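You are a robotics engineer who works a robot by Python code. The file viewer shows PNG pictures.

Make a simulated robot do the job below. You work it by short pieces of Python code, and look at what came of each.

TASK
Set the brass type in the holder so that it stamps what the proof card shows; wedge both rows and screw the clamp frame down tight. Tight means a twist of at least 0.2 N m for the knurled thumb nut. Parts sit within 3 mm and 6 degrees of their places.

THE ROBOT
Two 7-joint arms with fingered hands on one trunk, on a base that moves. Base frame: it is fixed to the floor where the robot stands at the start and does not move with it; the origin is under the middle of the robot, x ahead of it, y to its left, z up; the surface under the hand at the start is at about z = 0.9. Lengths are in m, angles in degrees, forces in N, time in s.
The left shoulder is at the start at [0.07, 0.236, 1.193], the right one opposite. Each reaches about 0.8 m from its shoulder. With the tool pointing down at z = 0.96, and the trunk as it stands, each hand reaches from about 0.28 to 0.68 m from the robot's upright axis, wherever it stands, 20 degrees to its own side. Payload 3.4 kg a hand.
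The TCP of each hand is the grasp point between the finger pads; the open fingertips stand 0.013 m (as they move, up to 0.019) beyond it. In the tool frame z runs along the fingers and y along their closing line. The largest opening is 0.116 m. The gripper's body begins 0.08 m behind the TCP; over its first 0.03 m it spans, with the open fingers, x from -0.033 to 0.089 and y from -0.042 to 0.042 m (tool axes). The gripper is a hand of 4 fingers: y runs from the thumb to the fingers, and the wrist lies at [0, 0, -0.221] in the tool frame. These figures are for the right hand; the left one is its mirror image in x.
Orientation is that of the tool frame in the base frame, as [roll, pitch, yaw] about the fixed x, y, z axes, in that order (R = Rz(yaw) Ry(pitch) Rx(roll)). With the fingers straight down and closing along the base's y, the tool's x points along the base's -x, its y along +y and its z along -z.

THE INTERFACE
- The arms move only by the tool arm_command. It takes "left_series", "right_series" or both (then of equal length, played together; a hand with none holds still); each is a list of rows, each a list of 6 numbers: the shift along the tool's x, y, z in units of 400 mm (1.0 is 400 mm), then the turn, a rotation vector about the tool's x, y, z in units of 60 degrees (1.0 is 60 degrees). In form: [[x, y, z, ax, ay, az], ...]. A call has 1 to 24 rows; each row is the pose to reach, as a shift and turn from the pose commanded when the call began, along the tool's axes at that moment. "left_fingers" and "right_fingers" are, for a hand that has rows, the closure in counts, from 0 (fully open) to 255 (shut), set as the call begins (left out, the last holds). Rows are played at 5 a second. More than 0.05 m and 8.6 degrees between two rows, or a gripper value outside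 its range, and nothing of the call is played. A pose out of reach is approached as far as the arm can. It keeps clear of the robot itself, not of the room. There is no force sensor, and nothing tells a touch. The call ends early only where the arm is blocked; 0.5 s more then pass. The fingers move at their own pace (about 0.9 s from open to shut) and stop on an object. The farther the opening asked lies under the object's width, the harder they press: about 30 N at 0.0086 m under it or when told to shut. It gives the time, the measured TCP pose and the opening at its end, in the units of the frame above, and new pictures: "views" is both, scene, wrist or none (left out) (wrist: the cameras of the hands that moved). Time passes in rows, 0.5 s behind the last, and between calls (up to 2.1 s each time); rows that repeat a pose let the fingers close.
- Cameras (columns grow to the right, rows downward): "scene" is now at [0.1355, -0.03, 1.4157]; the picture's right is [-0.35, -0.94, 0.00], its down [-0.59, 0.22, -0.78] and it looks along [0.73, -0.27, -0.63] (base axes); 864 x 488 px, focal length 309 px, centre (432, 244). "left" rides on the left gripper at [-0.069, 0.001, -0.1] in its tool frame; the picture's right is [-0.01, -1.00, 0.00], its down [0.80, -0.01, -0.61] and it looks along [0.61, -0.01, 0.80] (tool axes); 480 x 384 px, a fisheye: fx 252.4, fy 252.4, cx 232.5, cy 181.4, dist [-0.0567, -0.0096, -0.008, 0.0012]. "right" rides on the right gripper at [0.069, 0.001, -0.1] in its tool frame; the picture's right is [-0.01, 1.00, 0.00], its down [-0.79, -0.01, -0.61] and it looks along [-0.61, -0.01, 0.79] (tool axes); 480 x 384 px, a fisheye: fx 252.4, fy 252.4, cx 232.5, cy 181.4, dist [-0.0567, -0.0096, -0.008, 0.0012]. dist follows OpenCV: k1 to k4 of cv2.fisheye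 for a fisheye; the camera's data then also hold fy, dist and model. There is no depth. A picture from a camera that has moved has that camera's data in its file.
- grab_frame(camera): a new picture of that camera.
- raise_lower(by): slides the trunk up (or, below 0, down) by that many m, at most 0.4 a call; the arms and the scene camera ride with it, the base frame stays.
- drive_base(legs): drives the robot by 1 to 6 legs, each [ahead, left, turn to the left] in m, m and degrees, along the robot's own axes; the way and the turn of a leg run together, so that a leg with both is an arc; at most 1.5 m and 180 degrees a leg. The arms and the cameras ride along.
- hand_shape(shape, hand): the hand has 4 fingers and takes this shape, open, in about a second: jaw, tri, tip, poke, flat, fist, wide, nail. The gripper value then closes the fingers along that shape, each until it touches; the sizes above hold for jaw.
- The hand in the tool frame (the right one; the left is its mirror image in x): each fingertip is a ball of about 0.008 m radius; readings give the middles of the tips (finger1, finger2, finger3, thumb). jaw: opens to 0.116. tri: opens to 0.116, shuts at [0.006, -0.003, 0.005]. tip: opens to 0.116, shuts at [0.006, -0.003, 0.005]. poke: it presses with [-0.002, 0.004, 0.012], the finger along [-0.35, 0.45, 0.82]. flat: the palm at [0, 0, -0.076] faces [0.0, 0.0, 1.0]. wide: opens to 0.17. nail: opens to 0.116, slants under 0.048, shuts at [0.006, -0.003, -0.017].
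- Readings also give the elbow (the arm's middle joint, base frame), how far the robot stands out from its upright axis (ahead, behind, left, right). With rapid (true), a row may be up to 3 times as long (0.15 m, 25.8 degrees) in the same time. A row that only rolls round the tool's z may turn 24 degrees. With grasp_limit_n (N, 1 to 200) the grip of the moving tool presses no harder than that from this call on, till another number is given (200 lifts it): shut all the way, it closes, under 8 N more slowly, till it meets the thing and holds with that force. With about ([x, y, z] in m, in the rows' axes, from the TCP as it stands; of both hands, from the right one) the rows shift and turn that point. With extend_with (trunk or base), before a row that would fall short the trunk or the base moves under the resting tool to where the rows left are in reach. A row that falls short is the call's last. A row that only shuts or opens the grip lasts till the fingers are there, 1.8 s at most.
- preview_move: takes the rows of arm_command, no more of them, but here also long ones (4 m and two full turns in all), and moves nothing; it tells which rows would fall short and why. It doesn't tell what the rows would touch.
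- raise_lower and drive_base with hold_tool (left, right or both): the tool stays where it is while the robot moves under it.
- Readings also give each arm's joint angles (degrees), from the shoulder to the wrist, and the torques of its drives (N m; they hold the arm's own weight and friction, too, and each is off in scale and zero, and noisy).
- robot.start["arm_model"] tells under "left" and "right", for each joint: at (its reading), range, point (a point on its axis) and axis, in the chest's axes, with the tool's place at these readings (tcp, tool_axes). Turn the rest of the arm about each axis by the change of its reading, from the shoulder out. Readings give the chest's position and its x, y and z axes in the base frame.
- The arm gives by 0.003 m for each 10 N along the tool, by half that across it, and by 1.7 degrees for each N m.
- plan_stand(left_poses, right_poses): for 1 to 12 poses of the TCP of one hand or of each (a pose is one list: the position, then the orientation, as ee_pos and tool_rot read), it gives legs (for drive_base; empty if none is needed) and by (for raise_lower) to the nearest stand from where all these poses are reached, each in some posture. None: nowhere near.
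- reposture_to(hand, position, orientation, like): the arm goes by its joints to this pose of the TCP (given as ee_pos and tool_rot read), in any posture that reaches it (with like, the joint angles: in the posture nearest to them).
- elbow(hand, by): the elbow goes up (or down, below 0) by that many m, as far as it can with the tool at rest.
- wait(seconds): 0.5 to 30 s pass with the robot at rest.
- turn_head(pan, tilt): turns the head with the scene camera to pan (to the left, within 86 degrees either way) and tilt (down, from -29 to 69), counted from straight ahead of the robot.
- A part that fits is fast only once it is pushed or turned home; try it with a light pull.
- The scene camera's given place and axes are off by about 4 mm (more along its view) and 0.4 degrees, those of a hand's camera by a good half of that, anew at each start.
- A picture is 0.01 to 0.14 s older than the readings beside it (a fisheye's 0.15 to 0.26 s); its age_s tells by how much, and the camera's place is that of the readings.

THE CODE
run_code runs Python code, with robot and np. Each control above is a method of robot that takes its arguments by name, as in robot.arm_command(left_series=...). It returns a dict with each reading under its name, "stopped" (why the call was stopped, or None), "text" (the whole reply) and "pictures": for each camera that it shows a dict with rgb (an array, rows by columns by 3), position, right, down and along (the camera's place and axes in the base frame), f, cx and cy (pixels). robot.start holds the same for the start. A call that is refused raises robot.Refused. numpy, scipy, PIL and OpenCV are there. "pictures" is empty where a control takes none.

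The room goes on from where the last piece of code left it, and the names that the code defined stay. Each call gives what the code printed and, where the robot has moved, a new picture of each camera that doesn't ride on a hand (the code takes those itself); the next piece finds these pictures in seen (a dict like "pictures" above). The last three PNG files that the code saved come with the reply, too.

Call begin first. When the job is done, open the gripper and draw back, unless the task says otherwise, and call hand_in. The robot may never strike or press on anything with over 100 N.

Request:
begin()

```text
The code runs in /workdir/runs/start0.
clock: 0.0
left_ee_pos: [0.4816, 0.1854, 1.1293]
left_tool_rot: [180.0, 0.0, 180.0]
left_finger_gap: 0.1161
left_shape: jaw
left_fingertips: [[-0.0197, 0.0661, 0.0046], [0.0187, 0.066, 0.0048], [0.019, -0.0654, 0.0058], [-0.0189, -0.0662, 0.0056]]
left_joint angles: [94.2, 39.9, -67.2, 92.5, -85.3, 115.2, -35.6]
left_joint torques: [9.42, -0.16, 5.54, 0.26, 0.05, -0.03, 0.04]
left_elbow: [0.2946, 0.3912, 1.2209]
right_ee_pos: [0.4068, -0.1564, 1.109]
right_tool_rot: [-180.0, -0.1, -180.0]
right_finger_gap: 0.1161
right_shape: jaw
right_fingertips: [[0.0187, 0.066, 0.0049], [-0.0193, 0.0656, 0.0048], [-0.019, -0.0663, 0.0047], [0.0182, -0.0658, 0.0064]]
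right_joint angles: [87.6, 43.2, -61.7, 112.5, -81.0, 115.2, 160.8]
right_joint torques: [10.42, 0.54, 5.34, -0.46, -0.05, 0.04, 0.02]
right_elbow: [0.2867, -0.4052, 1.1988]
trunk travel left (down, up): [-0.7, 0.24]
robot x, y, heading: [0.0067, -0.0033, 0.2]
stands out: [0.577, 0.263, 0.466, 0.477]
chest position: [0.0031, -0.0003, 1.194]
chest axes: [[1.0, 0.0, -0.003], [0.0, 1.0, 0.0], [0.003, 0.0, 1.0]]
head pan, tilt: [-20.2, 38.9]
at 0 s; pictures: scene
```

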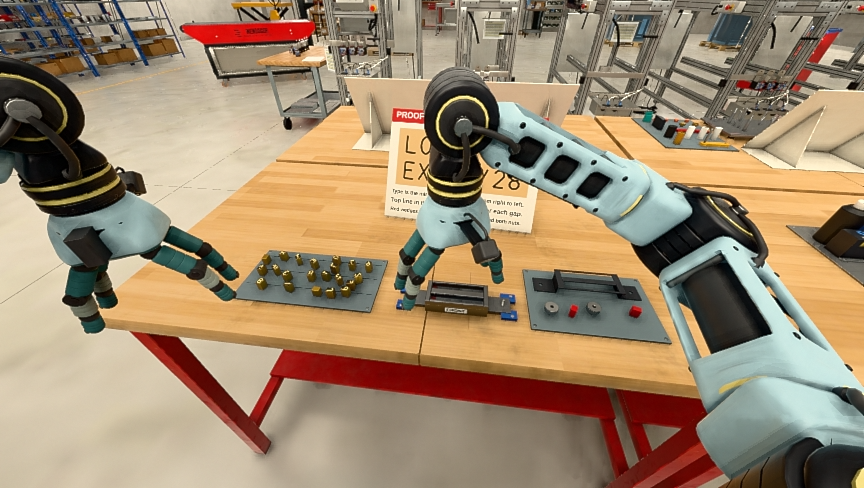

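```python
import json
from PIL import Image
print(robot.start.keys())
print(json.dumps(robot.start['arm_model'],default=str))
for c in ['left','right']:
    r=robot.grab_frame(camera=c)
    p=r['pictures'][c]
    print({k:v for k,v in p.items() if k!='rgb'})
    Image.fromarray(p['rgb']).resize((960,768),Image.LANCZOS).save(f'{c}.png')
p=robot.start['pictures']['scene']
print({k:v for k,v in p.items() if k!='rgb'})
Image.fromarray(p['rgb'][90:370,220:690]).resize((1410,840),Image.LANCZOS).save('s.png')
import os; print(os.getcwd(), os.listdir('.'))
```

```text
dict_keys(['stopped', 'text', 'clock', 'left_ee_pos', 'left_tool_rot', 'left_finger_gap', 'left_shape', 'left_fingertips', 'left_joint angles', 'left_joint torques', 'left_elbow', 'right_ee_pos', 'right_tool_rot', 'right_finger_gap', 'right_shape', 'right_fingertips', 'right_joint angles', 'right_joint torques', 'right_elbow', 'trunk travel left (down, up)', 'robot x, y, heading', 'stands out', 'chest position', 'chest axes', 'head pan, tilt', 'pictures', 'arm_model'])
{"left": {"at": [94.21, 39.86, -67.17, 92.54, -85.31, 115.24, -35.62], "range": [[-66.0, 170.0], [-23.0, 147.0], [-147.0, 147.0], [2.0, 144.0], [-164.0, 164.0], [-115.0, 115.0], [-172.0, 172.0]], "point": [[0.0665, 0.1692, 0.0003], [0.0665, 0.2361, 0.0003], [0.1293, 0.2887, 0.0051], [0.2918, 0.3911, 0.0287], [0.3654, 0.3372, 0.0726], [0.4738, 0.1854, 0.1611], [0.4741, 0.1854, 0.1061]], "axis": [[0.0, -1.0, 0.0], [-0.0763, 0.0, 0.9971], [-0.7654, -0.6409, -0.0586], [0.3183, -0.2978, -0.9], [-0.525, 0.7351, -0.4289], [0.8128, 0.5826, 0.0038], [-0.0047, 0.0001, 1.0]], "slides": [false, false, false, false, false, false, false], "tcp": [0.4748, 0.1854, -0.0603], "tool_axes": [[-1.0, -0.0003, -0.0047], [-0.0003, 1.0, -0.0001], [0.0047, -0.0001, -1.0]]},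 "right": {"at": [87.64, 43.21, -61.69, 112.46, -80.97, 115.2, 160.83], "range": [[-66.0, 170.0], [-23.0, 147.0], [-147.0, 147.0], [2.0, 144.0], [-164.0, 164.0], [-115.0, 115.0], [-172.0, 172.0]], "point": [[0.0665, -0.1692, 0.0003], [0.0665, -0.2361, 0.0003], [0.1262, -0.2923, -0.002], [0.2834, -0.405, 0.0056], [0.3382, -0.3331, 0.0513], [0.3991, -0.1567, 0.1395], [0.3994, -0.1567, 0.0845]], "axis": [[0.0, -1.0, 0.0], [-0.0381, 0.0, -0.9993], [0.7283, -0.6847, -0.0278], [-0.2909, -0.3456, 0.8922], [0.2951, 0.8546, 0.4273], [-0.9445, 0.3285, -0.0047], [0.005, 0.0, -1.0]], "slides": [false, false, false, false, false, false, false], "tcp": [0.4002, -0.1567, -0.0819], "tool_axes": [[-1.0, 0.0001, -0.005], [0.0001, 1.0, 0.0], [0.005, 0.0, -1.0]]}}
{'position': array([0.5485, 0.1863, 1.2294]), 'right': array([ 0.0087, -1.    ,  0.001 ]), 'down': array([-0.7944, -0.0063,  0.6073]), 'along': array([-0.6073, -0.0061, -0.7945]), 'f': 252.4, 'cx': 232.5, 'cy': 181.4, 'fy': 252.4, 'dist': array([-0.0567, -0.0096, -0.008 ,  0.0012]), 'model': 'fisheye', 'age_s': 0.18}
{'position': array([ 0.3375, -0.1563,  1.2091]), 'right': array([ 0.0098,  1.    , -0.0013]), 'down': array([ 0.7952, -0.007 ,  0.6064]), 'along': array([ 0.6063, -0.0069, -0.7952]), 'f': 252.4, 'cx': 232.5, 'cy': 181.4, 'fy': 252.4, 'dist': array([-0.0567, -0.0096, -0.008 ,  0.0012]), 'model': 'fisheye', 'age_s': 0.209}
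{'position': array([ 0.1355, -0.03  ,  1.4157]), 'right': array([-0.3454, -0.9385,  0.001 ]), 'down': array([-0.5914,  0.2168, -0.7767]), 'along': array([ 0.7287, -0.2689, -0.6299]), 'f': 308.8, 'cx': 432.0, 'cy': 244.0, 'age_s': 0.134}
/workdir/runs/start0 ['now.json', '.link', '.new', '.mark', 's.png', '.shown', 'printed.txt', 'left.png', 'pics', 'right.png']
at 0 s; pictures: left.png, right.png, s.png
```

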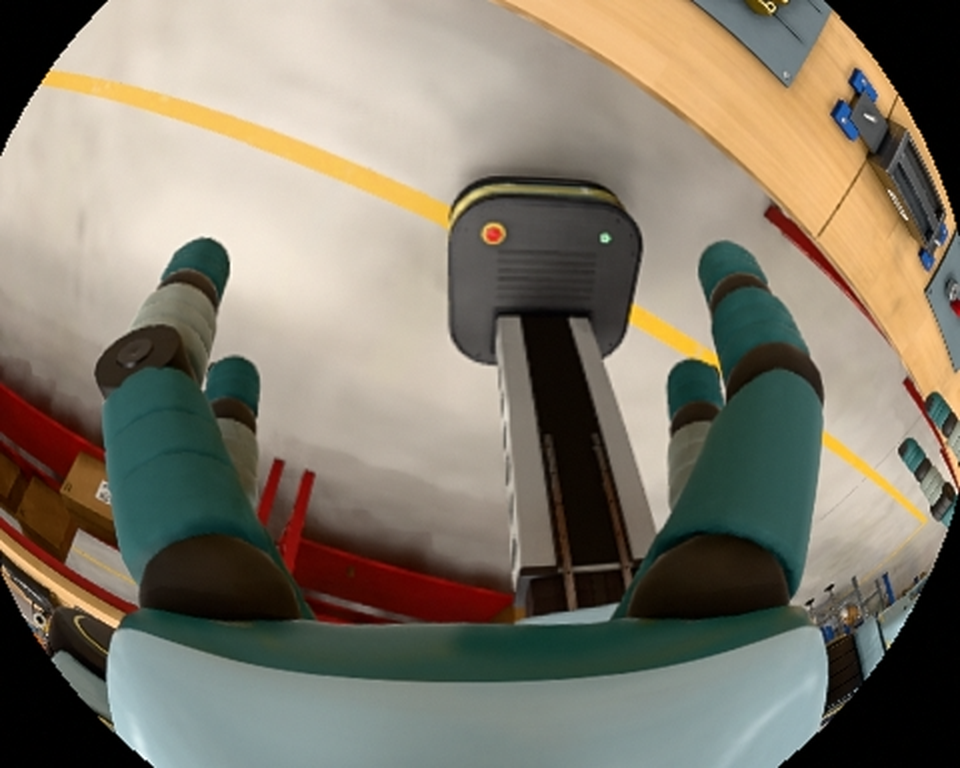

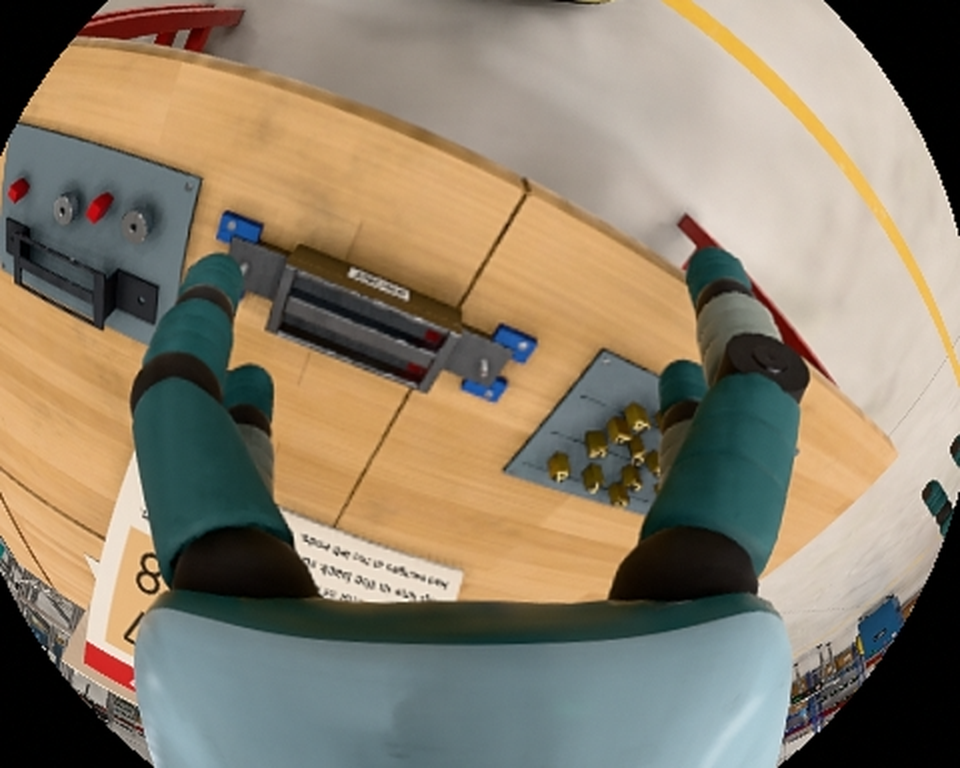

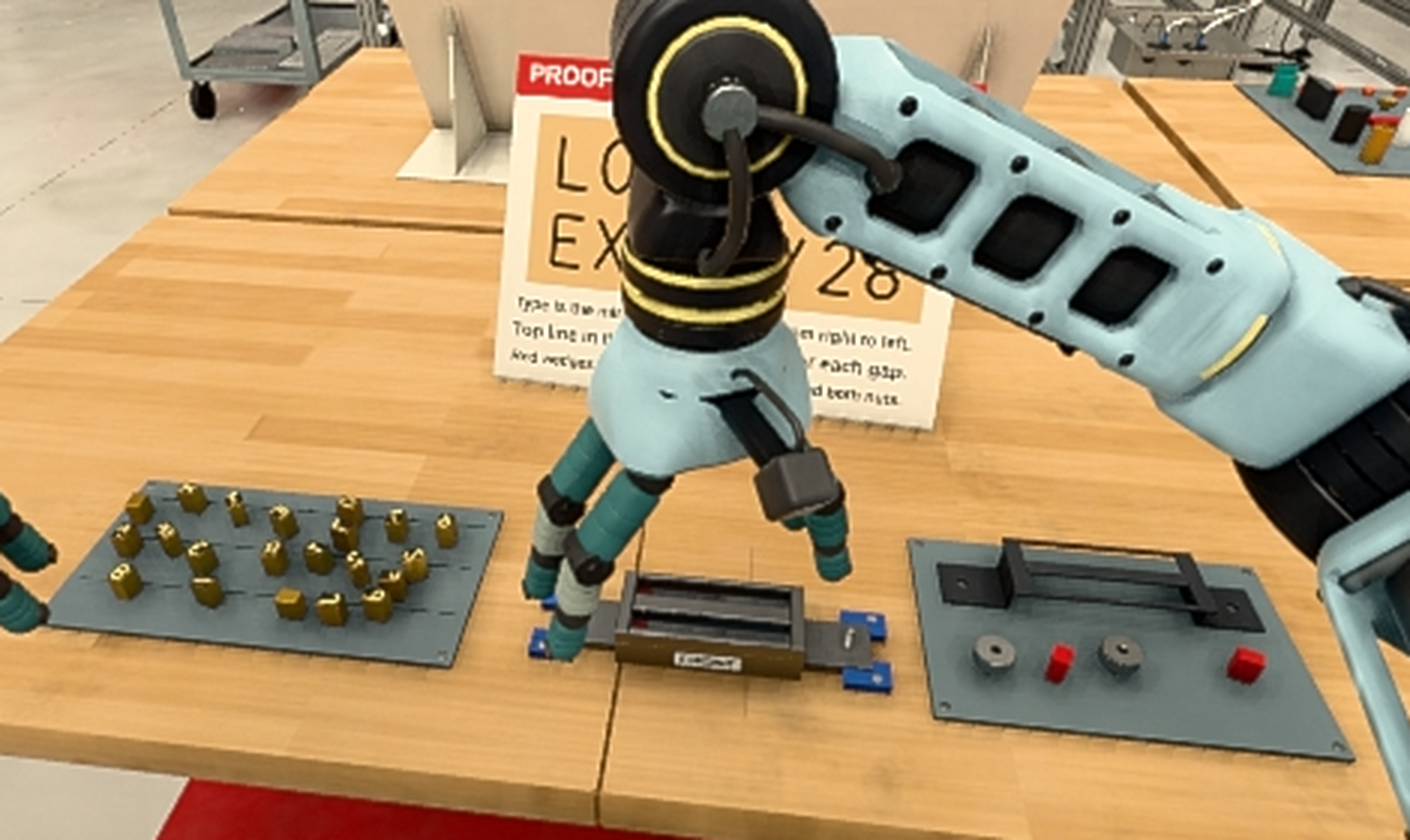

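```python
lib = r'''
import numpy as np, cv2, json, pickle
from PIL import Image, ImageDraw
from scipy.spatial.transform import Rotation as Rot
np.set_printoptions(precision=4, suppress=True, linewidth=160)
def Rm(rpy): return Rot.from_euler('xyz',rpy,degrees=True).as_matrix()
def rpy(R): return Rot.from_matrix(R).as_euler('xyz',degrees=True)
def Rz(a): return Rot.from_euler('z',a,degrees=True).as_matrix()
def Ry(a): return Rot.from_euler('y',a,degrees=True).as_matrix()
def Rx(a): return Rot.from_euler('x',a,degrees=True).as_matrix()
R0=np.diag([-1.,1,-1])
def upd(r):
    S['last']=r
    return r
def meas(h,r=None):
    r=r or S['last']
    return np.array(r[h+'_ee_pos']),Rm(r[h+'_tool_rot'])
def sync(h):
    S['cmd'][h]=meas(h)
def rows_for(h,poses):
    p0,Rc=S['cmd'][h]
    return [list((Rc.T@(np.array(p)-p0))/0.4)+list(Rot.from_matrix(Rc.T@R).as_rotvec(degrees=True)/60) for p,R in poses]
def interp(p0,Ra,p1,Rb,step=0.03,astep=7.0):
    p0=np.array(p0);p1=np.array(p1)
    rv=Rot.from_matrix(Ra.T@Rb).as_rotvec()
    n=max(1,int(np.ceil(max(np.linalg.norm(p1-p0)/step,np.degrees(np.linalg.norm(rv))/astep)-1e-9)))
    return [(p0+(p1-p0)*i/n,Ra@Rot.from_rotvec(rv*i/n).as_matrix()) for i in range(1,n+1)]
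def play(h,poses,fingers=None,limit=None,quiet=False,**kw):
    r=None
    for i in range(0,len(poses),24):
        ch=poses[i:i+24]
        a={h+'_series':[[float(x) for x in row] for row in rows_for(h,ch)]}
        if fingers is not None and i==0: a[h+'_fingers']=int(round(fingers))
        if limit is not None and i==0: a['grasp_limit_n']=limit
        a.update(kw)
        r=upd(robot.arm_command(**a))
        S['cmd'][h]=(np.array(ch[-1][0]),ch[-1][1])
        if r['stopped']:
            print('STOPPED',r['stopped']); print(r['text'][:600]); sync(h); break
    if not quiet: st(h)
    return r
def go(h,p=None,R=None,step=0.03,astep=7.0,hold=0,**kw):
    p0,Ra=S['cmd'][h]
    p=p0 if p is None else np.array(p,float); R=Ra if R is None else R
    return play(h,interp(p0,Ra,p,R,step,astep)+[(p,R)]*hold,**kw)
def rel(h,d,**kw):
    return go(h,S['cmd'][h][0]+np.array(d),**kw)
def prev(h,poses):
    r=robot.preview_move(**{h+'_series':[[float(x) for x in row] for row in rows_for(h,poses)]})
    return r['text']
def st(h):
    r=S['last'];p,R=meas(h);pc,Rc=S['cmd'][h]
    print(h,'t=%.1f'%r['clock'],'p',p,'rpy',r[h+'_tool_rot'],'err mm',np.round((p-pc)*1000,1),'deg',np.round(Rot.from_matrix(R@Rc.T).as_rotvec(degrees=True),1),'gap',r[h+'_finger_gap'],'q',r[h+'_joint angles'])
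def grab(c,name=None):
    r=robot.grab_frame(camera=c); p=r['pictures'][c]
    if name: P[name]=p
    return p
def proj(p,X):
    X=np.atleast_2d(np.array(X,float))-p['position']
    x=X@p['right'];y=X@p['down'];z=X@p['along']
    if p.get('model')=='fisheye':
        r=np.hypot(x,y)+1e-12;th=np.arctan2(r,z);k=p['dist']
        td=th*(1+k[0]*th**2+k[1]*th**4+k[2]*th**6+k[3]*th**8)
        return np.stack([p['cx']+p['f']*td*x/r,p['cy']+p['fy']*td*y/r],1)
    return np.stack([p['cx']+p['f']*x/z,p['cy']+p['f']*y/z],1)
def ray(p,u,v):
    a=(u-p['cx'])/p['f'];b=(v-p['cy'])/p.get('fy',p['f'])
    if p.get('model')=='fisheye':
        td=np.hypot(a,b)+1e-12;k=p['dist'];th=td
        for _ in range(30): th=td/(1+k[0]*th**2+k[1]*th**4+k[2]*th**6+k[3]*th**8)
        d=np.sin(th)*(a/td*p['right']+b/td*p['down'])+np.cos(th)*p['along']
    else: d=a*p['right']+b*p['down']+p['along']
    return d/np.linalg.norm(d)
def hit(p,u,v,z):
    d=ray(p,u,v);return p['position']+d*(z-p['position'][2])/d[2]
def tri(obs):
    A=np.zeros((3,3));b=np.zeros(3)
    for p,u,v in obs:
        d=ray(p,u,v);M=np.eye(3)-np.outer(d,d);A+=M;b+=M@p['position']
    X=np.linalg.solve(A,b)
    return X,[np.round(proj(p,X)[0]-[u,v],1) for p,u,v in obs]
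def crop(p,box,s,fn,grid=0,gamma=1.0):
    x0,y0,x1,y1=[int(b) for b in box]
    a=p['rgb'][y0:y1,x0:x1]
    if gamma!=1: a=(255*(a/255.)**gamma).astype(np.uint8)
    im=Image.fromarray(a).resize((int((x1-x0)*s),int((y1-y0)*s)),Image.BICUBIC)
    if grid:
        d=ImageDraw.Draw(im)
        for x in range((x0//grid+1)*grid,x1,grid):
            X=(x-x0+.5)*s; d.line([(X,0),(X,8)],fill=(255,255,0)); d.text((X+2,8),str(x),fill=(255,255,0))
        for y in range((y0//grid+1)*grid,y1,grid):
            Y=(y-y0+.5)*s; d.line([(0,Y),(8,Y)],fill=(255,255,0)); d.text((10,Y-4),str(y),fill=(255,255,0))
    if fn: im.save(fn)
    return im
'''
open('lib.py','w').write(lib)
S={'cmd':{},'last':robot.start};P={}
exec(lib)
sync('left');sync('right')
P['r0']=grab('right');P['s0']=robot.start['pictures']['scene']
s=P['s0']
for n,uv in dict(holder=(457,305),tl=(269,250),tr=(387,260),br=(371,312),bl=(234,298),e1=(105,328),e2=(690,395),p2tl=(523,270),p2br=(671,343),cardl=(385,215),cardr=(531,233)).items(): print(n,hit(s,*uv,0.9))
print(prev('right',[(np.array([0.33,-0.45,1.15]),R0)]))
```

```text
holder [ 0.52   -0.2289  0.9   ]
tl [0.8541 0.1543 0.9   ]
tr [ 0.7113 -0.123   0.9   ]
br [ 0.5647 -0.053   0.9   ]
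bl [0.7053 0.2195 0.9   ]
e1 [0.7071 0.45   0.9   ]
e2 [ 0.2127 -0.5141  0.9   ]
p2tl [ 0.5637 -0.4212  0.9   ]
p2br [ 0.2951 -0.5737  0.9   ]
cardl [ 0.9101 -0.1655  0.9   ]
cardr [ 0.683  -0.5248  0.9   ]
right hand would fall short: row 1 (row 1: joint 1, 6 at its end (1 is at the shoulder); short by 0.06 m and 0.0 degrees; another posture of the arm reaches the last pose; with extend_with the robot looks for a place from which the rows are in reach)
right fingertips at the last pose, as now bent (base frame): [[0.31, -0.384, 1.145], [0.348, -0.384, 1.145], [0.348, -0.516, 1.145], [0.31, -0.516, 1.145]]
at 0 s; pictures: scene
```

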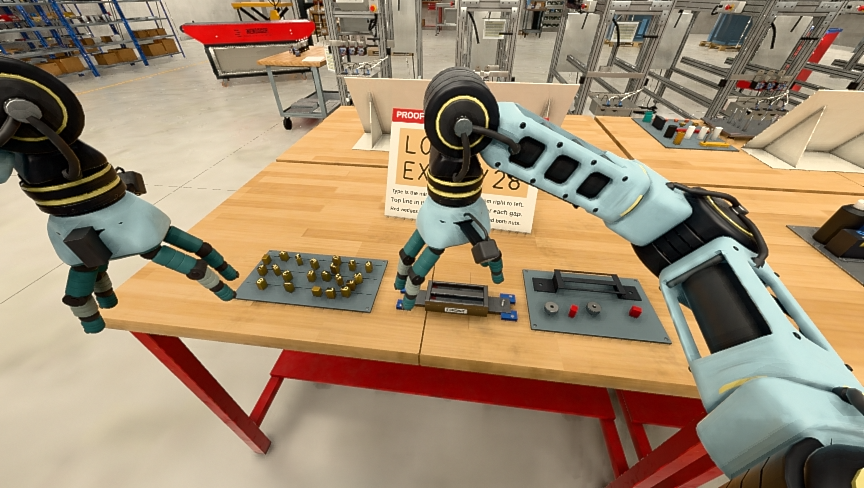

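```python
for p in [[0.25,-0.40,1.05],[0.2,-0.45,1.05],[0.25,-0.3,1.03],[0.15,-0.5,1.05]]:
    print(p,prev('right',[(np.array(p),Rz(-27)@R0)]))
```

```text
[0.25, -0.4, 1.05] every row is in reach
right fingertips at the last pose, as now bent (base frame): [[0.262, -0.333, 1.045], [0.296, -0.35, 1.045], [0.236, -0.468, 1.045], [0.202, -0.45, 1.045]]
[0.2, -0.45, 1.05] every row is in reach
right fingertips at the last pose, as now bent (base frame): [[0.212, -0.383, 1.045], [0.246, -0.4, 1.045], [0.186, -0.518, 1.045], [0.152, -0.5, 1.045]]
[0.25, -0.3, 1.03] right hand would fall short: row 1 (row 1: joint 4 at its end (1 is at the shoulder); short by 0.058 m and 6.0 degrees; the last pose is in reach with the trunk moved by -0.1 m; with extend_with the robot looks for a place from which the rows are in reach)
right fingertips at the last pose, as now bent (base frame): [[0.262, -0.233, 1.025], [0.296, -0.25, 1.025], [0.236, -0.368, 1.025], [0.202, -0.35, 1.025]]
[0.15, -0.5, 1.05] every row is in reach
right fingertips at the last pose, as now bent (base frame): [[0.162, -0.433, 1.045], [0.196, -0.45, 1.045], [0.136, -0.568, 1.045], [0.102, -0.55, 1.045]]
at 0 s; pictures: scene
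```

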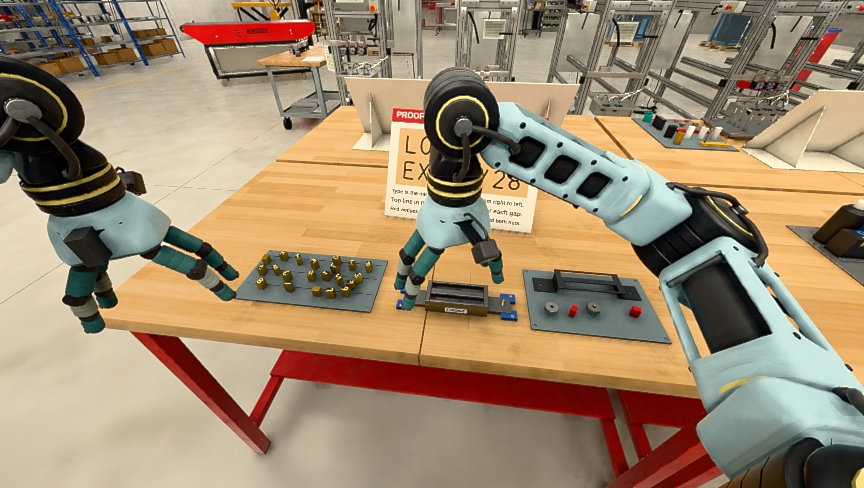

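```python
go('right',[0.2,-0.48,1.06],Rz(-27)@R0)
s=grab('scene','s1')
crop(s,(370,95,550,245),6,'a.png')
crop(s,(400,255,690,355),5,'b.png',grid=20)
crop(s,(225,235,400,325),7,'c.png',grid=20)
```

```text
right t=3.8 p [ 0.1984 -0.4823  1.0593] rpy [179.9, 0.0, 152.9] err mm [-1.6 -2.3 -0.7] deg [ 0.1 -0.  -0.1] gap 0.1161 q [85.5, 134.2, -69.6, 131.9, -76.0, 100.5, 116.6]
at 4 s; pictures: scene, a.png, b.png, c.png
```

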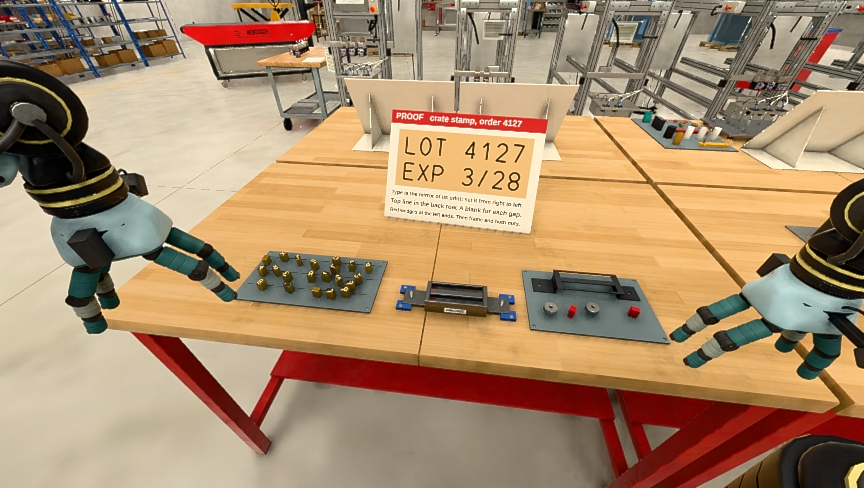

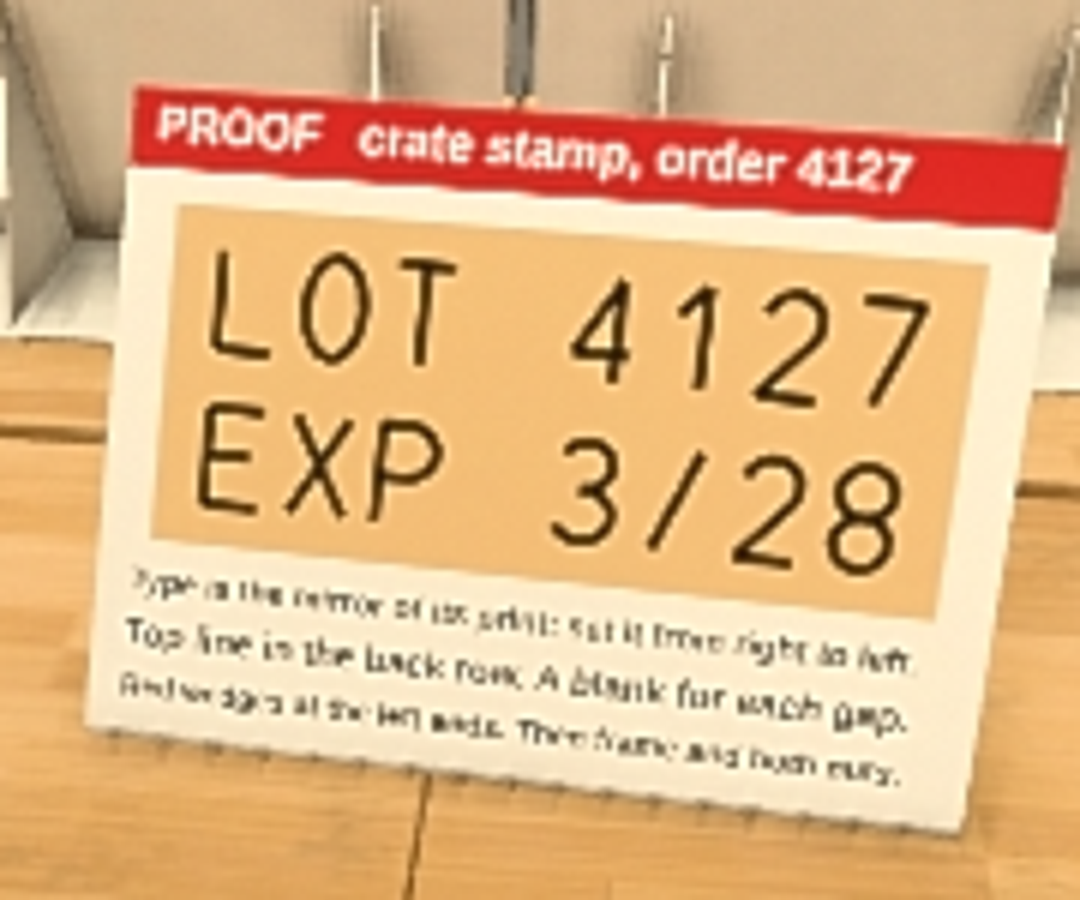

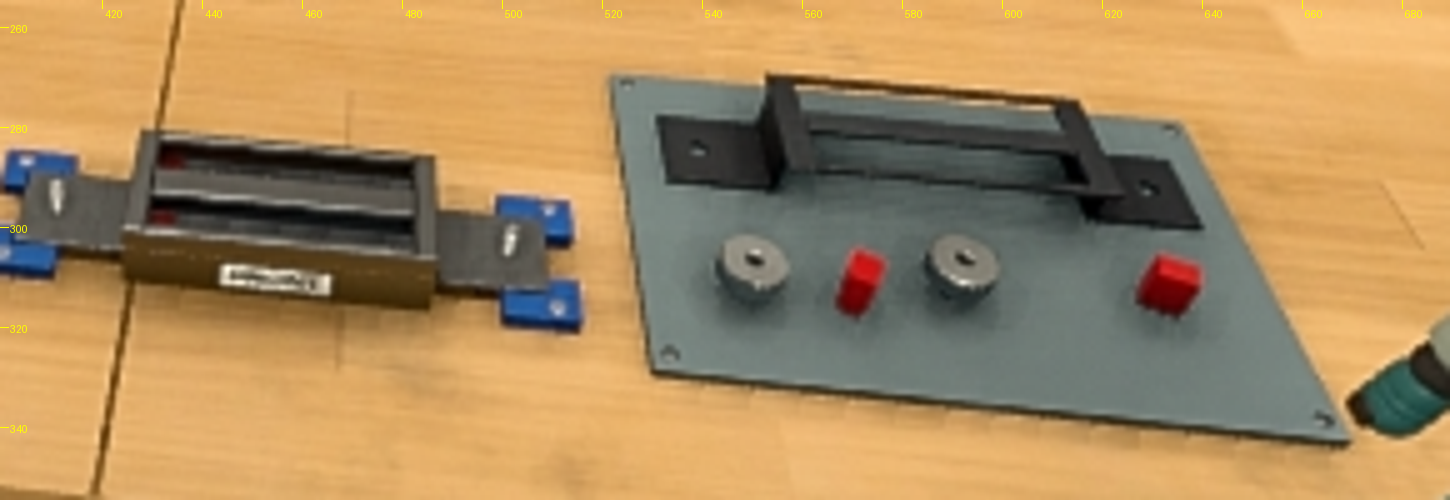

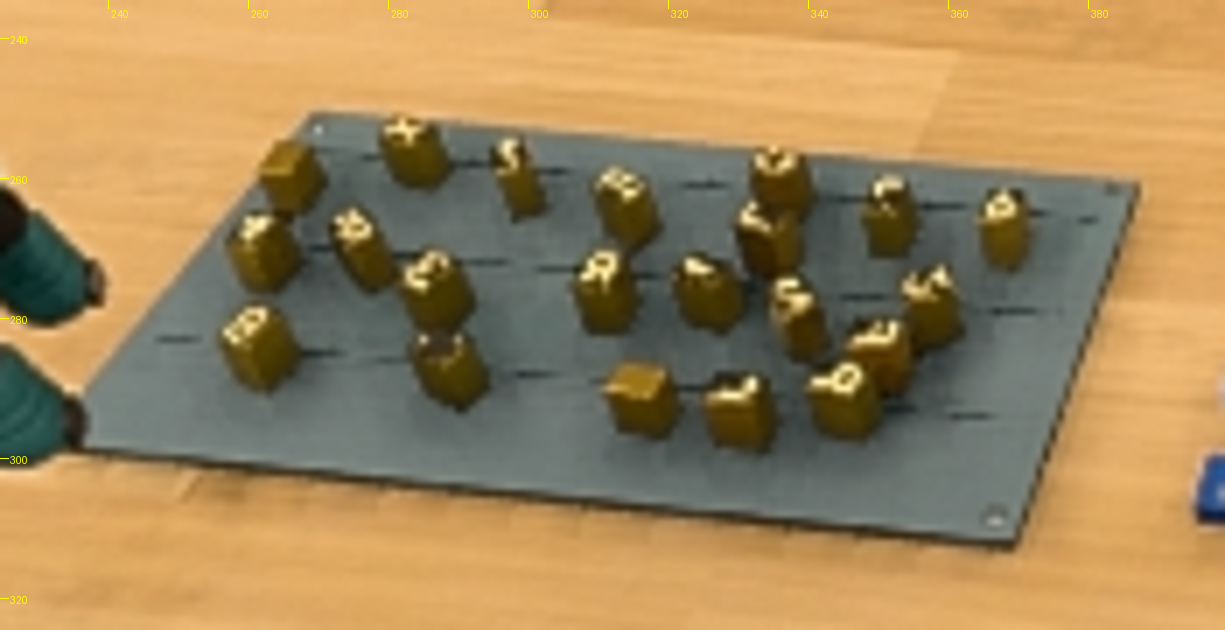

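```python
P['l0']=grab('left')
for z in [0.1,0.2,0.3]: print(z,hit(P['l0'],272,89,z),hit(P['l0'],226,120,z),hit(P['l0'],320,120,z))
r=upd(robot.drive_base(legs=[[0,0,-27.2]]))
print(r['text'])
r=upd(robot.turn_head(pan=0,tilt=60))
P['s2']=r['pictures']['scene']
```

```text
0.1 [0.225  0.0005 0.1   ] [0.0587 0.2134 0.1   ] [ 0.0796 -0.2604  0.1   ]
0.2 [0.2537 0.0169 0.2   ] [0.1022 0.211  0.2   ] [ 0.1212 -0.221   0.2   ]
0.3 [0.2824 0.0333 0.3   ] [0.1456 0.2085 0.3   ] [ 0.1628 -0.1815  0.3   ]
clock: 5.7
left_ee_pos: [0.5135, -0.0584, 1.1295]
left_tool_rot: [-179.9, -0.1, 152.7]
left_finger_gap: 0.1161
left_shape: jaw
left_fingertips: [[-0.0197, 0.0661, 0.0046], [0.0187, 0.066, 0.0048], [0.019, -0.0654, 0.0058], [-0.0189, -0.0662, 0.0056]]
left_joint angles: [93.9, 39.7, -67.3, 92.3, -85.6, 115.1, -35.9]
left_joint torques: [9.3, 0.28, 5.66, 0.56, 0.12, -0.05, 0.08]
left_elbow: [0.4424, 0.21, 1.2223]
right_ee_pos: [-0.0429, -0.5196, 1.0598]
right_tool_rot: [179.9, 0.0, 125.6]
right_finger_gap: 0.1161
right_shape: jaw
right_fingertips: [[0.0187, 0.066, 0.0049], [-0.0193, 0.0656, 0.0048], [-0.019, -0.0663, 0.0047], [0.0182, -0.0658, 0.0064]]
right_joint angles: [85.5, 134.1, -69.4, 131.9, -75.8, 100.6, 116.8]
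right_joint torques: [-1.68, 1.26, 5.02, -1.17, -0.08, 0.09, -0.01]
right_elbow: [-0.2964, -0.3522, 1.2203]
trunk travel left (down, up): [-0.702, 0.238]
robot x, y, heading: [0.0032, -0.001, -27.2]
stands out: [0.577, 0.263, 0.465, 0.56]
chest position: [0.0022, -0.0008, 1.1947]
chest axes: [[0.8884, -0.4591, -0.0016], [0.4591, 0.8884, 0.0004], [0.0012, -0.0011, 1.0]]
head pan, tilt: [-20.2, 38.9]
at 7 s; pictures: scene
```

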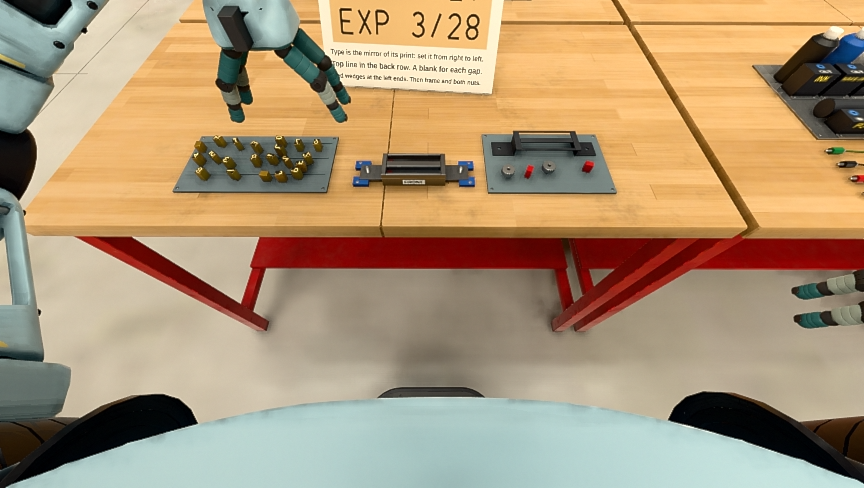

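```python
TH=-27.2
RT=Rz(TH)
def W(u,v=None,z=None):
    if v is None: return RT@np.array(u,float)
    return RT@np.array([u,v,z],float)
def T(p): return RT.T@np.array(p,float)
s=P['s2']
for n,uv,z in [('edgeL',(28,226),.9),('edgeR',(745,229),.9),('legL',(265,330),0),('legR',(556,330),0),('holder',(414,170),.92),('trayTL',(203,136),.9),('trayBR',(328,192),.9),('trayBL',(173,191),.9),('trayTR',(339,137),.9),('pTL',(482,135),.9),('pBR',(617,193),.9),('cardL',(328,88),.9),('cardR',(492,94),.9)]:
    print(n,T(hit(s,*uv,z)))
r=upd(robot.drive_base(legs=[[0.12,0,0]]))
print(r['text'])
r=upd(robot.turn_head(pan=0,tilt=55))
P['s3']=r['pictures']['scene']
sync('left');sync('right')
```

```text
edgeL [0.4422 0.765  0.9   ]
edgeR [ 0.4341 -0.5898  0.9   ]
legL [0.4777 0.7474 0.    ]
legR [ 0.4768 -0.5552  0.    ]
holder [0.5646 0.0356 0.92  ]
trayTL [0.6887 0.5244 0.9   ]
trayBR [0.524  0.2098 0.9   ]
trayBL [0.527  0.5255 0.9   ]
trayTR [0.685  0.2117 0.9   ]
pTL [ 0.6912 -0.1161  0.9   ]
pBR [ 0.5208 -0.3751  0.9   ]
cardL [0.8679 0.2676 0.9   ]
cardR [ 0.8423 -0.1538  0.9   ]
clock: 9.0
left_ee_pos: [0.6186, -0.1121, 1.1292]
left_tool_rot: [-179.9, -0.1, 152.6]
left_finger_gap: 0.1161
left_shape: jaw
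left_fingertips: [[-0.0197, 0.0661, 0.0046], [0.0187, 0.066, 0.0048], [0.019, -0.0654, 0.0058], [-0.0189, -0.0662, 0.0056]]
left_joint angles: [93.9, 39.8, -67.2, 92.4, -85.6, 115.1, -35.8]
left_joint torques: [9.43, -0.42, 5.32, -0.06, -0.04, -0.12, 0.0]
left_elbow: [0.5484, 0.1561, 1.2198]
right_ee_pos: [0.0623, -0.573, 1.0607]
right_tool_rot: [179.9, 0.0, 125.5]
right_finger_gap: 0.1161
right_shape: jaw
right_fingertips: [[0.0187, 0.066, 0.0049], [-0.0193, 0.0656, 0.0048], [-0.019, -0.0663, 0.0047], [0.0182, -0.0658, 0.0064]]
right_joint angles: [85.5, 134.2, -69.4, 131.9, -75.8, 100.6, 116.7]
right_joint torques: [-1.7, 0.67, 4.94, -1.41, -0.11, 0.0, 0.06]
right_elbow: [-0.1897, -0.4087, 1.221]
trunk travel left (down, up): [-0.702, 0.238]
robot x, y, heading: [0.1087, -0.0556, -27.5]
stands out: [0.576, 0.263, 0.464, 0.56]
chest position: [0.1081, -0.0566, 1.1952]
chest axes: [[0.8877, -0.4604, -0.0008], [0.4604, 0.8877, 0.0007], [0.0004, -0.001, 1.0]]
head pan, tilt: [0.1, 59.9]
at 10 s; pictures: scene
```

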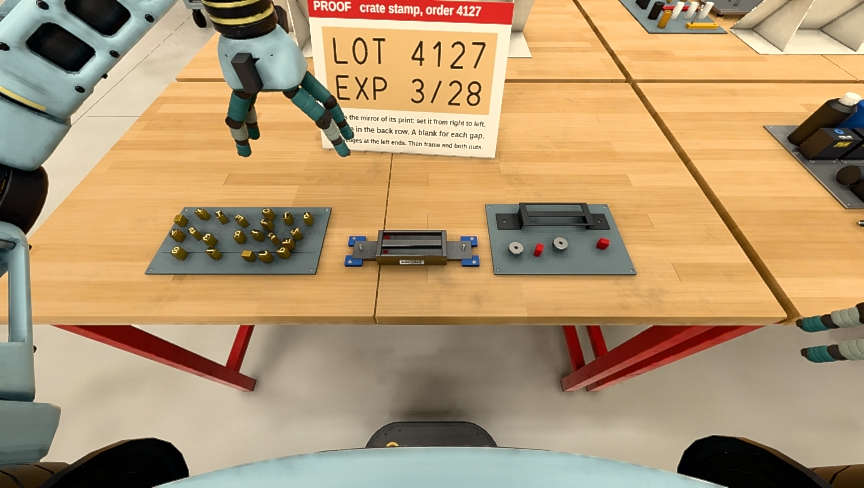

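```python
lib2=r'''
def TR(yaw=0,tilt=0,roll=0):
    # tool orientation: straight down, tilted (fingers ahead for +), then yawed, in table frame
    return RT@Rz(yaw)@Ry(-tilt)@Rx(roll)@R0
CAM={'left':np.array([-0.069,0.001,-0.1]),'right':np.array([0.069,0.001,-0.1])}
def tp(h): return T(S['cmd'][h][0])
def ortho(p,u0,u1,v0,v1,z,res=0.0002,fn=None,grid=0.01,gamma=1.0,marks=(),lines=False):
    # top view in table frame: up = +u, left = +v
    us=np.arange(u1,u0,-res);vs=np.arange(v1,v0,-res)
    U,V=np.meshgrid(us,vs,indexing='ij')
    X=np.stack([U.ravel(),V.ravel(),np.full(U.size,z)],1)@RT.T
    uv=proj(p,X).reshape(U.shape+(2,)).astype(np.float32)
    a=cv2.remap(p['rgb'],uv[...,0],uv[...,1],cv2.INTER_CUBIC)
    if gamma!=1: a=(255*(a/255.)**gamma).astype(np.uint8)
    im=Image.fromarray(a);d=ImageDraw.Draw(im)
    if grid:
        for u in np.arange(np.ceil(u0/grid),u1/grid)*grid:
            y=(u1-u)/res; d.line([(0,y),(im.width if lines else 10,y)],fill=(0,255,255)); d.text((12,y-5),'%.0f'%(u*1000),fill=(0,255,255))
        for v in np.arange(np.ceil(v0/grid),v1/grid)*grid:
            x=(v1-v)/res; d.line([(x,0),(x,im.height if lines else 10)],fill=(0,255,255)); d.text((x-8,12),'%.0f'%(v*1000),fill=(0,255,255))
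    for m in marks:
        m=np.atleast_2d(np.array(m))
        xy=[((v1-q[1])/res,(u1-q[0])/res) for q in m]
        if len(xy)==1:
            x,y=xy[0]; d.line([(x-5,y),(x+5,y)],fill=(255,0,255)); d.line([(x,y-5),(x,y+5)],fill=(255,0,255))
        else: d.line(xy,fill=(255,0,255))
    if fn: im.save(fn)
    return im
def camgo(h,c,R,**kw):
    return go(h,W(c)-R@CAM[h],R,**kw)
def big(p,fn,s=2.5): Image.fromarray(p['rgb']).resize((int(p['rgb'].shape[1]*s),int(p['rgb'].shape[0]*s)),Image.BICUBIC).save(fn)
'''
open('lib2.py','w').write(lib2);exec(lib2)
R=TR(0,37.4)
print(R[:,2], T(R[:,2]))
c=np.array([0.565,0.036,1.12])
print(T(W(c)-R@CAM['left']))
print(prev('left',[(W(c)-R@CAM['left'],R)]))
```

```text
[ 0.5402 -0.2776 -0.7944] [ 0.6074 -0.     -0.7944]
[0.5709 0.035  0.9986]
every row is in reach
left fingertips at the last pose, as now bent (base frame): [[0.569, -0.178, 1.006], [0.543, -0.164, 0.983], [0.482, -0.281, 0.983], [0.509, -0.295, 1.006]]
at 10 s; pictures: scene
```

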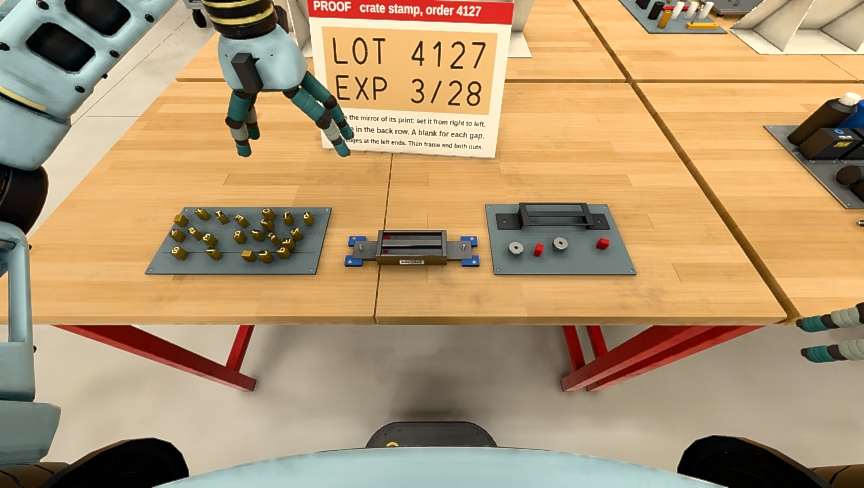

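```python
camgo('left',[0.565,0.036,1.12],TR(0,37.4),hold=2)
p=grab('left','h1')
big(p,'a.png')
ortho(p,0.51,0.62,-0.09,0.16,0.925,fn='b.png',gamma=0.7)
print(T(p['position']))
```

```text
left t=13.1 p [ 0.5229 -0.2288  0.9987] rpy [179.9, 37.3, 152.6] err mm [-0.9  1.   0.1] deg [ 0.1  0.1 -0.1] gap 0.1161 q [88.9, 28.8, -92.6, 125.9, -129.7, 93.0, 7.0]
[0.5643 0.0354 1.12  ]
at 13 s; pictures: scene, a.png, b.png
```

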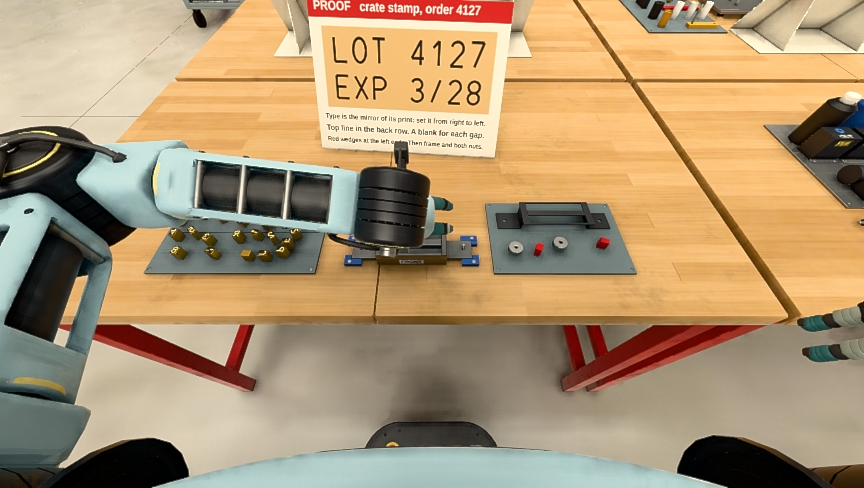

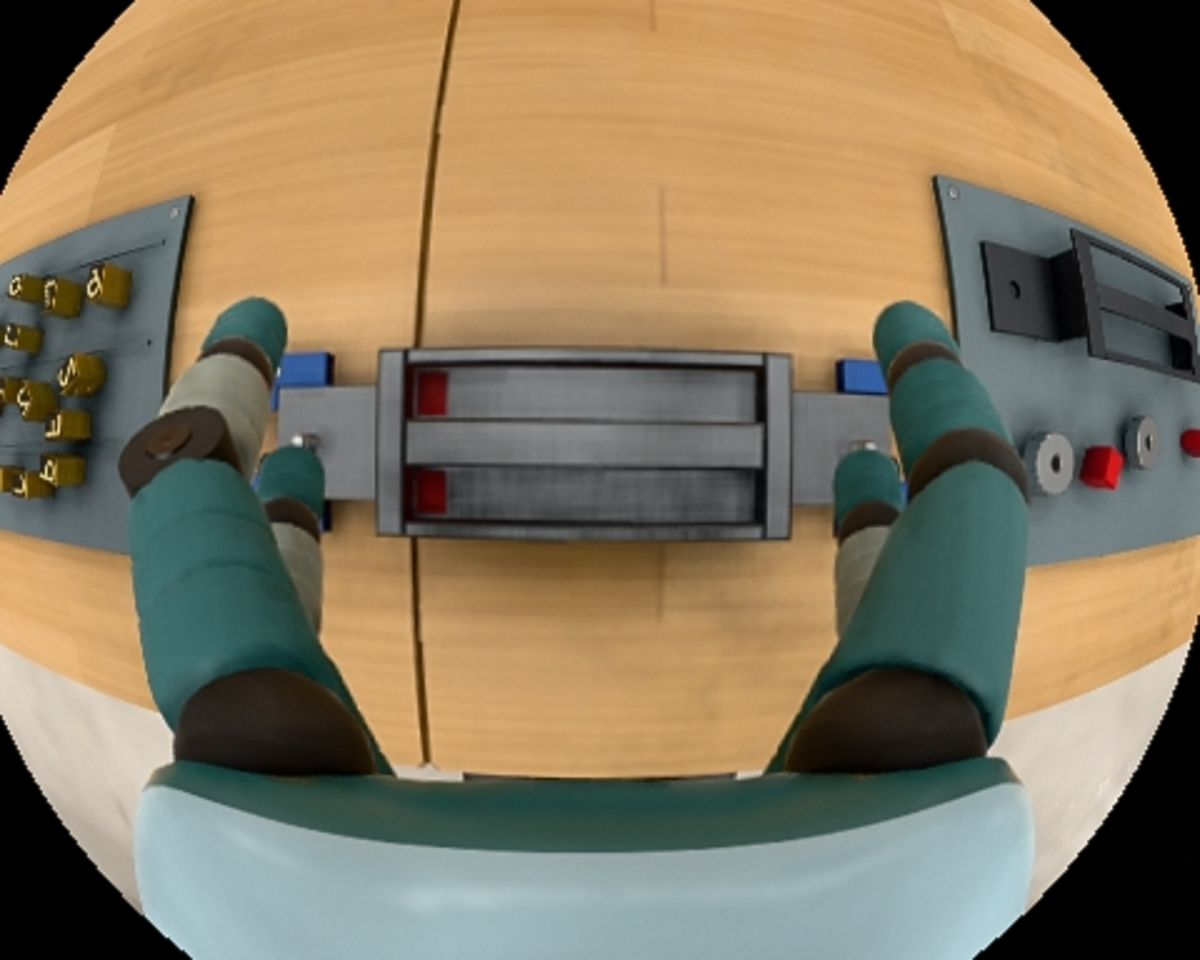

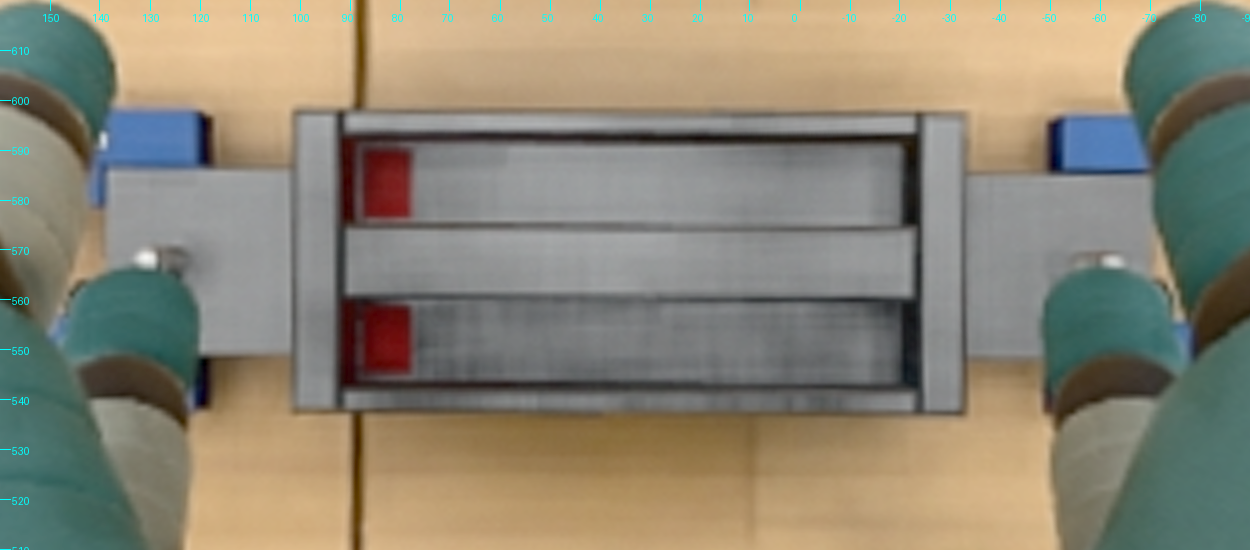

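```python
lib3=r'''
def can(h,poses):
    t=prev(h,poses); return t.startswith('every row'),t
def viewpose(h,tg,dist,yaw,tilt,roll=0):
    R=TR(yaw,tilt,roll)
    al=R@np.array([0.607 if h=='left' else -0.607,0,0.795])
    return W(tg)-al*dist-R@CAM[h],R
def snap(h,name):
    p=grab(h,name); p['tool']=meas(h); p['h']=h; p['q']=S['last'][h+'_joint angles']; return p
def view(h,name,tg,dist,yaw,tilt,roll=0):
    p,R=viewpose(h,tg,dist,yaw,tilt,roll)
    ok,t=can(h,[(p,R)])
    if not ok: print(name,'NO',t[:260]); return None
    go(h,p,R,hold=2); return snap(h,name)
def sheet(ims,fn,cols=3,s=1.0):
    ims=[Image.fromarray(i['rgb']) if isinstance(i,dict) else i for i in ims]
    if s!=1: ims=[i.resize((int(i.width*s),int(i.height*s)),Image.BICUBIC) for i in ims]
    w=max(i.width for i in ims);hh=max(i.height for i in ims)
    o=Image.new('RGB',(w*cols,hh*((len(ims)+cols-1)//cols)))
    for k,i in enumerate(ims): o.paste(i,((k%cols)*w,(k//cols)*hh))
    o.save(fn)
'''
open('lib3.py','w').write(lib3);exec(lib3)
snap('left','h1')
tg=[0.567,0.034,0.925]
for n,a in dict(h2=(0.175,0,37.4),h3=(0.19,0,15),h4=(0.21,0,0),h5=(0.21,-45,10),h6=(0.2,-90,10),h7=(0.18,-90,37.4),h8=(0.2,-90,60),h9=(0.2,-45,55)).items():
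    view('left',n,tg,*a)
sheet([P[k] for k in ['h2','h3','h4','h5','h6','h7','h8','h9'] if k in P],'a.png',cols=3)
```

```text
left t=14.0 p [ 0.5248 -0.2306  0.979 ] rpy [179.9, 37.3, 152.6] err mm [0.3 1.9 0.3] deg [ 0.1  0.1 -0.1] gap 0.1161 q [87.0, 28.3, -95.0, 125.1, -132.9, 91.6, 8.0]
left t=15.6 p [ 0.5473 -0.2428  0.9869] rpy [-179.9, 14.9, 152.7] err mm [-0.1  1.4  0.6] deg [-0.   0.1 -0.1] gap 0.1161 q [87.2, 25.7, -85.7, 104.2, -106.3, 90.4, -11.9]
left t=16.8 p [ 0.5702 -0.2542  0.9922] rpy [179.8, 0.2, 152.8] err mm [-1.2  2.4  0.2] deg [ 0.1 -0.3  0. ] gap 0.1161 q [87.3, 18.1, -82.8, 81.6, -93.7, 96.0, -26.6]
left t=19.1 p [ 0.5331 -0.2704  1.    ] rpy [180.0, 10.0, 108.0] err mm [ 0.2  2.6 -1.1] deg [ 0.  -0.   0.2] gap 0.1161 q [87.0, 22.3, -82.1, 95.9, -97.0, 88.2, -61.6]
left t=21.0 p [ 0.5003 -0.265   0.9933] rpy [179.8, 10.0, 62.9] err mm [0.3 0.3 1.1] deg [-0.1 -0.2  0.1] gap 0.1161 q [84.9, 23.2, -81.3, 98.0, -91.4, 87.5, -105.3]
left t=22.6 p [ 0.5163 -0.2328  0.9841] rpy [-180.0, 37.5, 62.9] err mm [0.  0.8 0.4] deg [-0.1  0.   0.1] gap 0.1161 q [68.7, 46.3, -71.4, 109.7, -83.6, 65.1, -122.6]
left t=24.3 p [ 0.5296 -0.2034  1.    ] rpy [-179.5, 60.0, 63.1] err mm [-0.7  2.9  0.1] deg [ 0.1  0.2 -0.1] gap 0.1161 q [52.8, 57.8, -61.1, 109.1, -60.4, 53.2, -149.8]
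left t=26.3 p [ 0.5124 -0.2102  1.002 ] rpy [179.7, 55.0, 107.4] err mm [-0.9  1.6  0.2] deg [ 0.1 -0.2 -0.2] gap 0.1161 q [50.9, 61.1, -67.2, 141.0, -143.4, 50.1, -49.4]
at 26 s; pictures: scene, a.png
```

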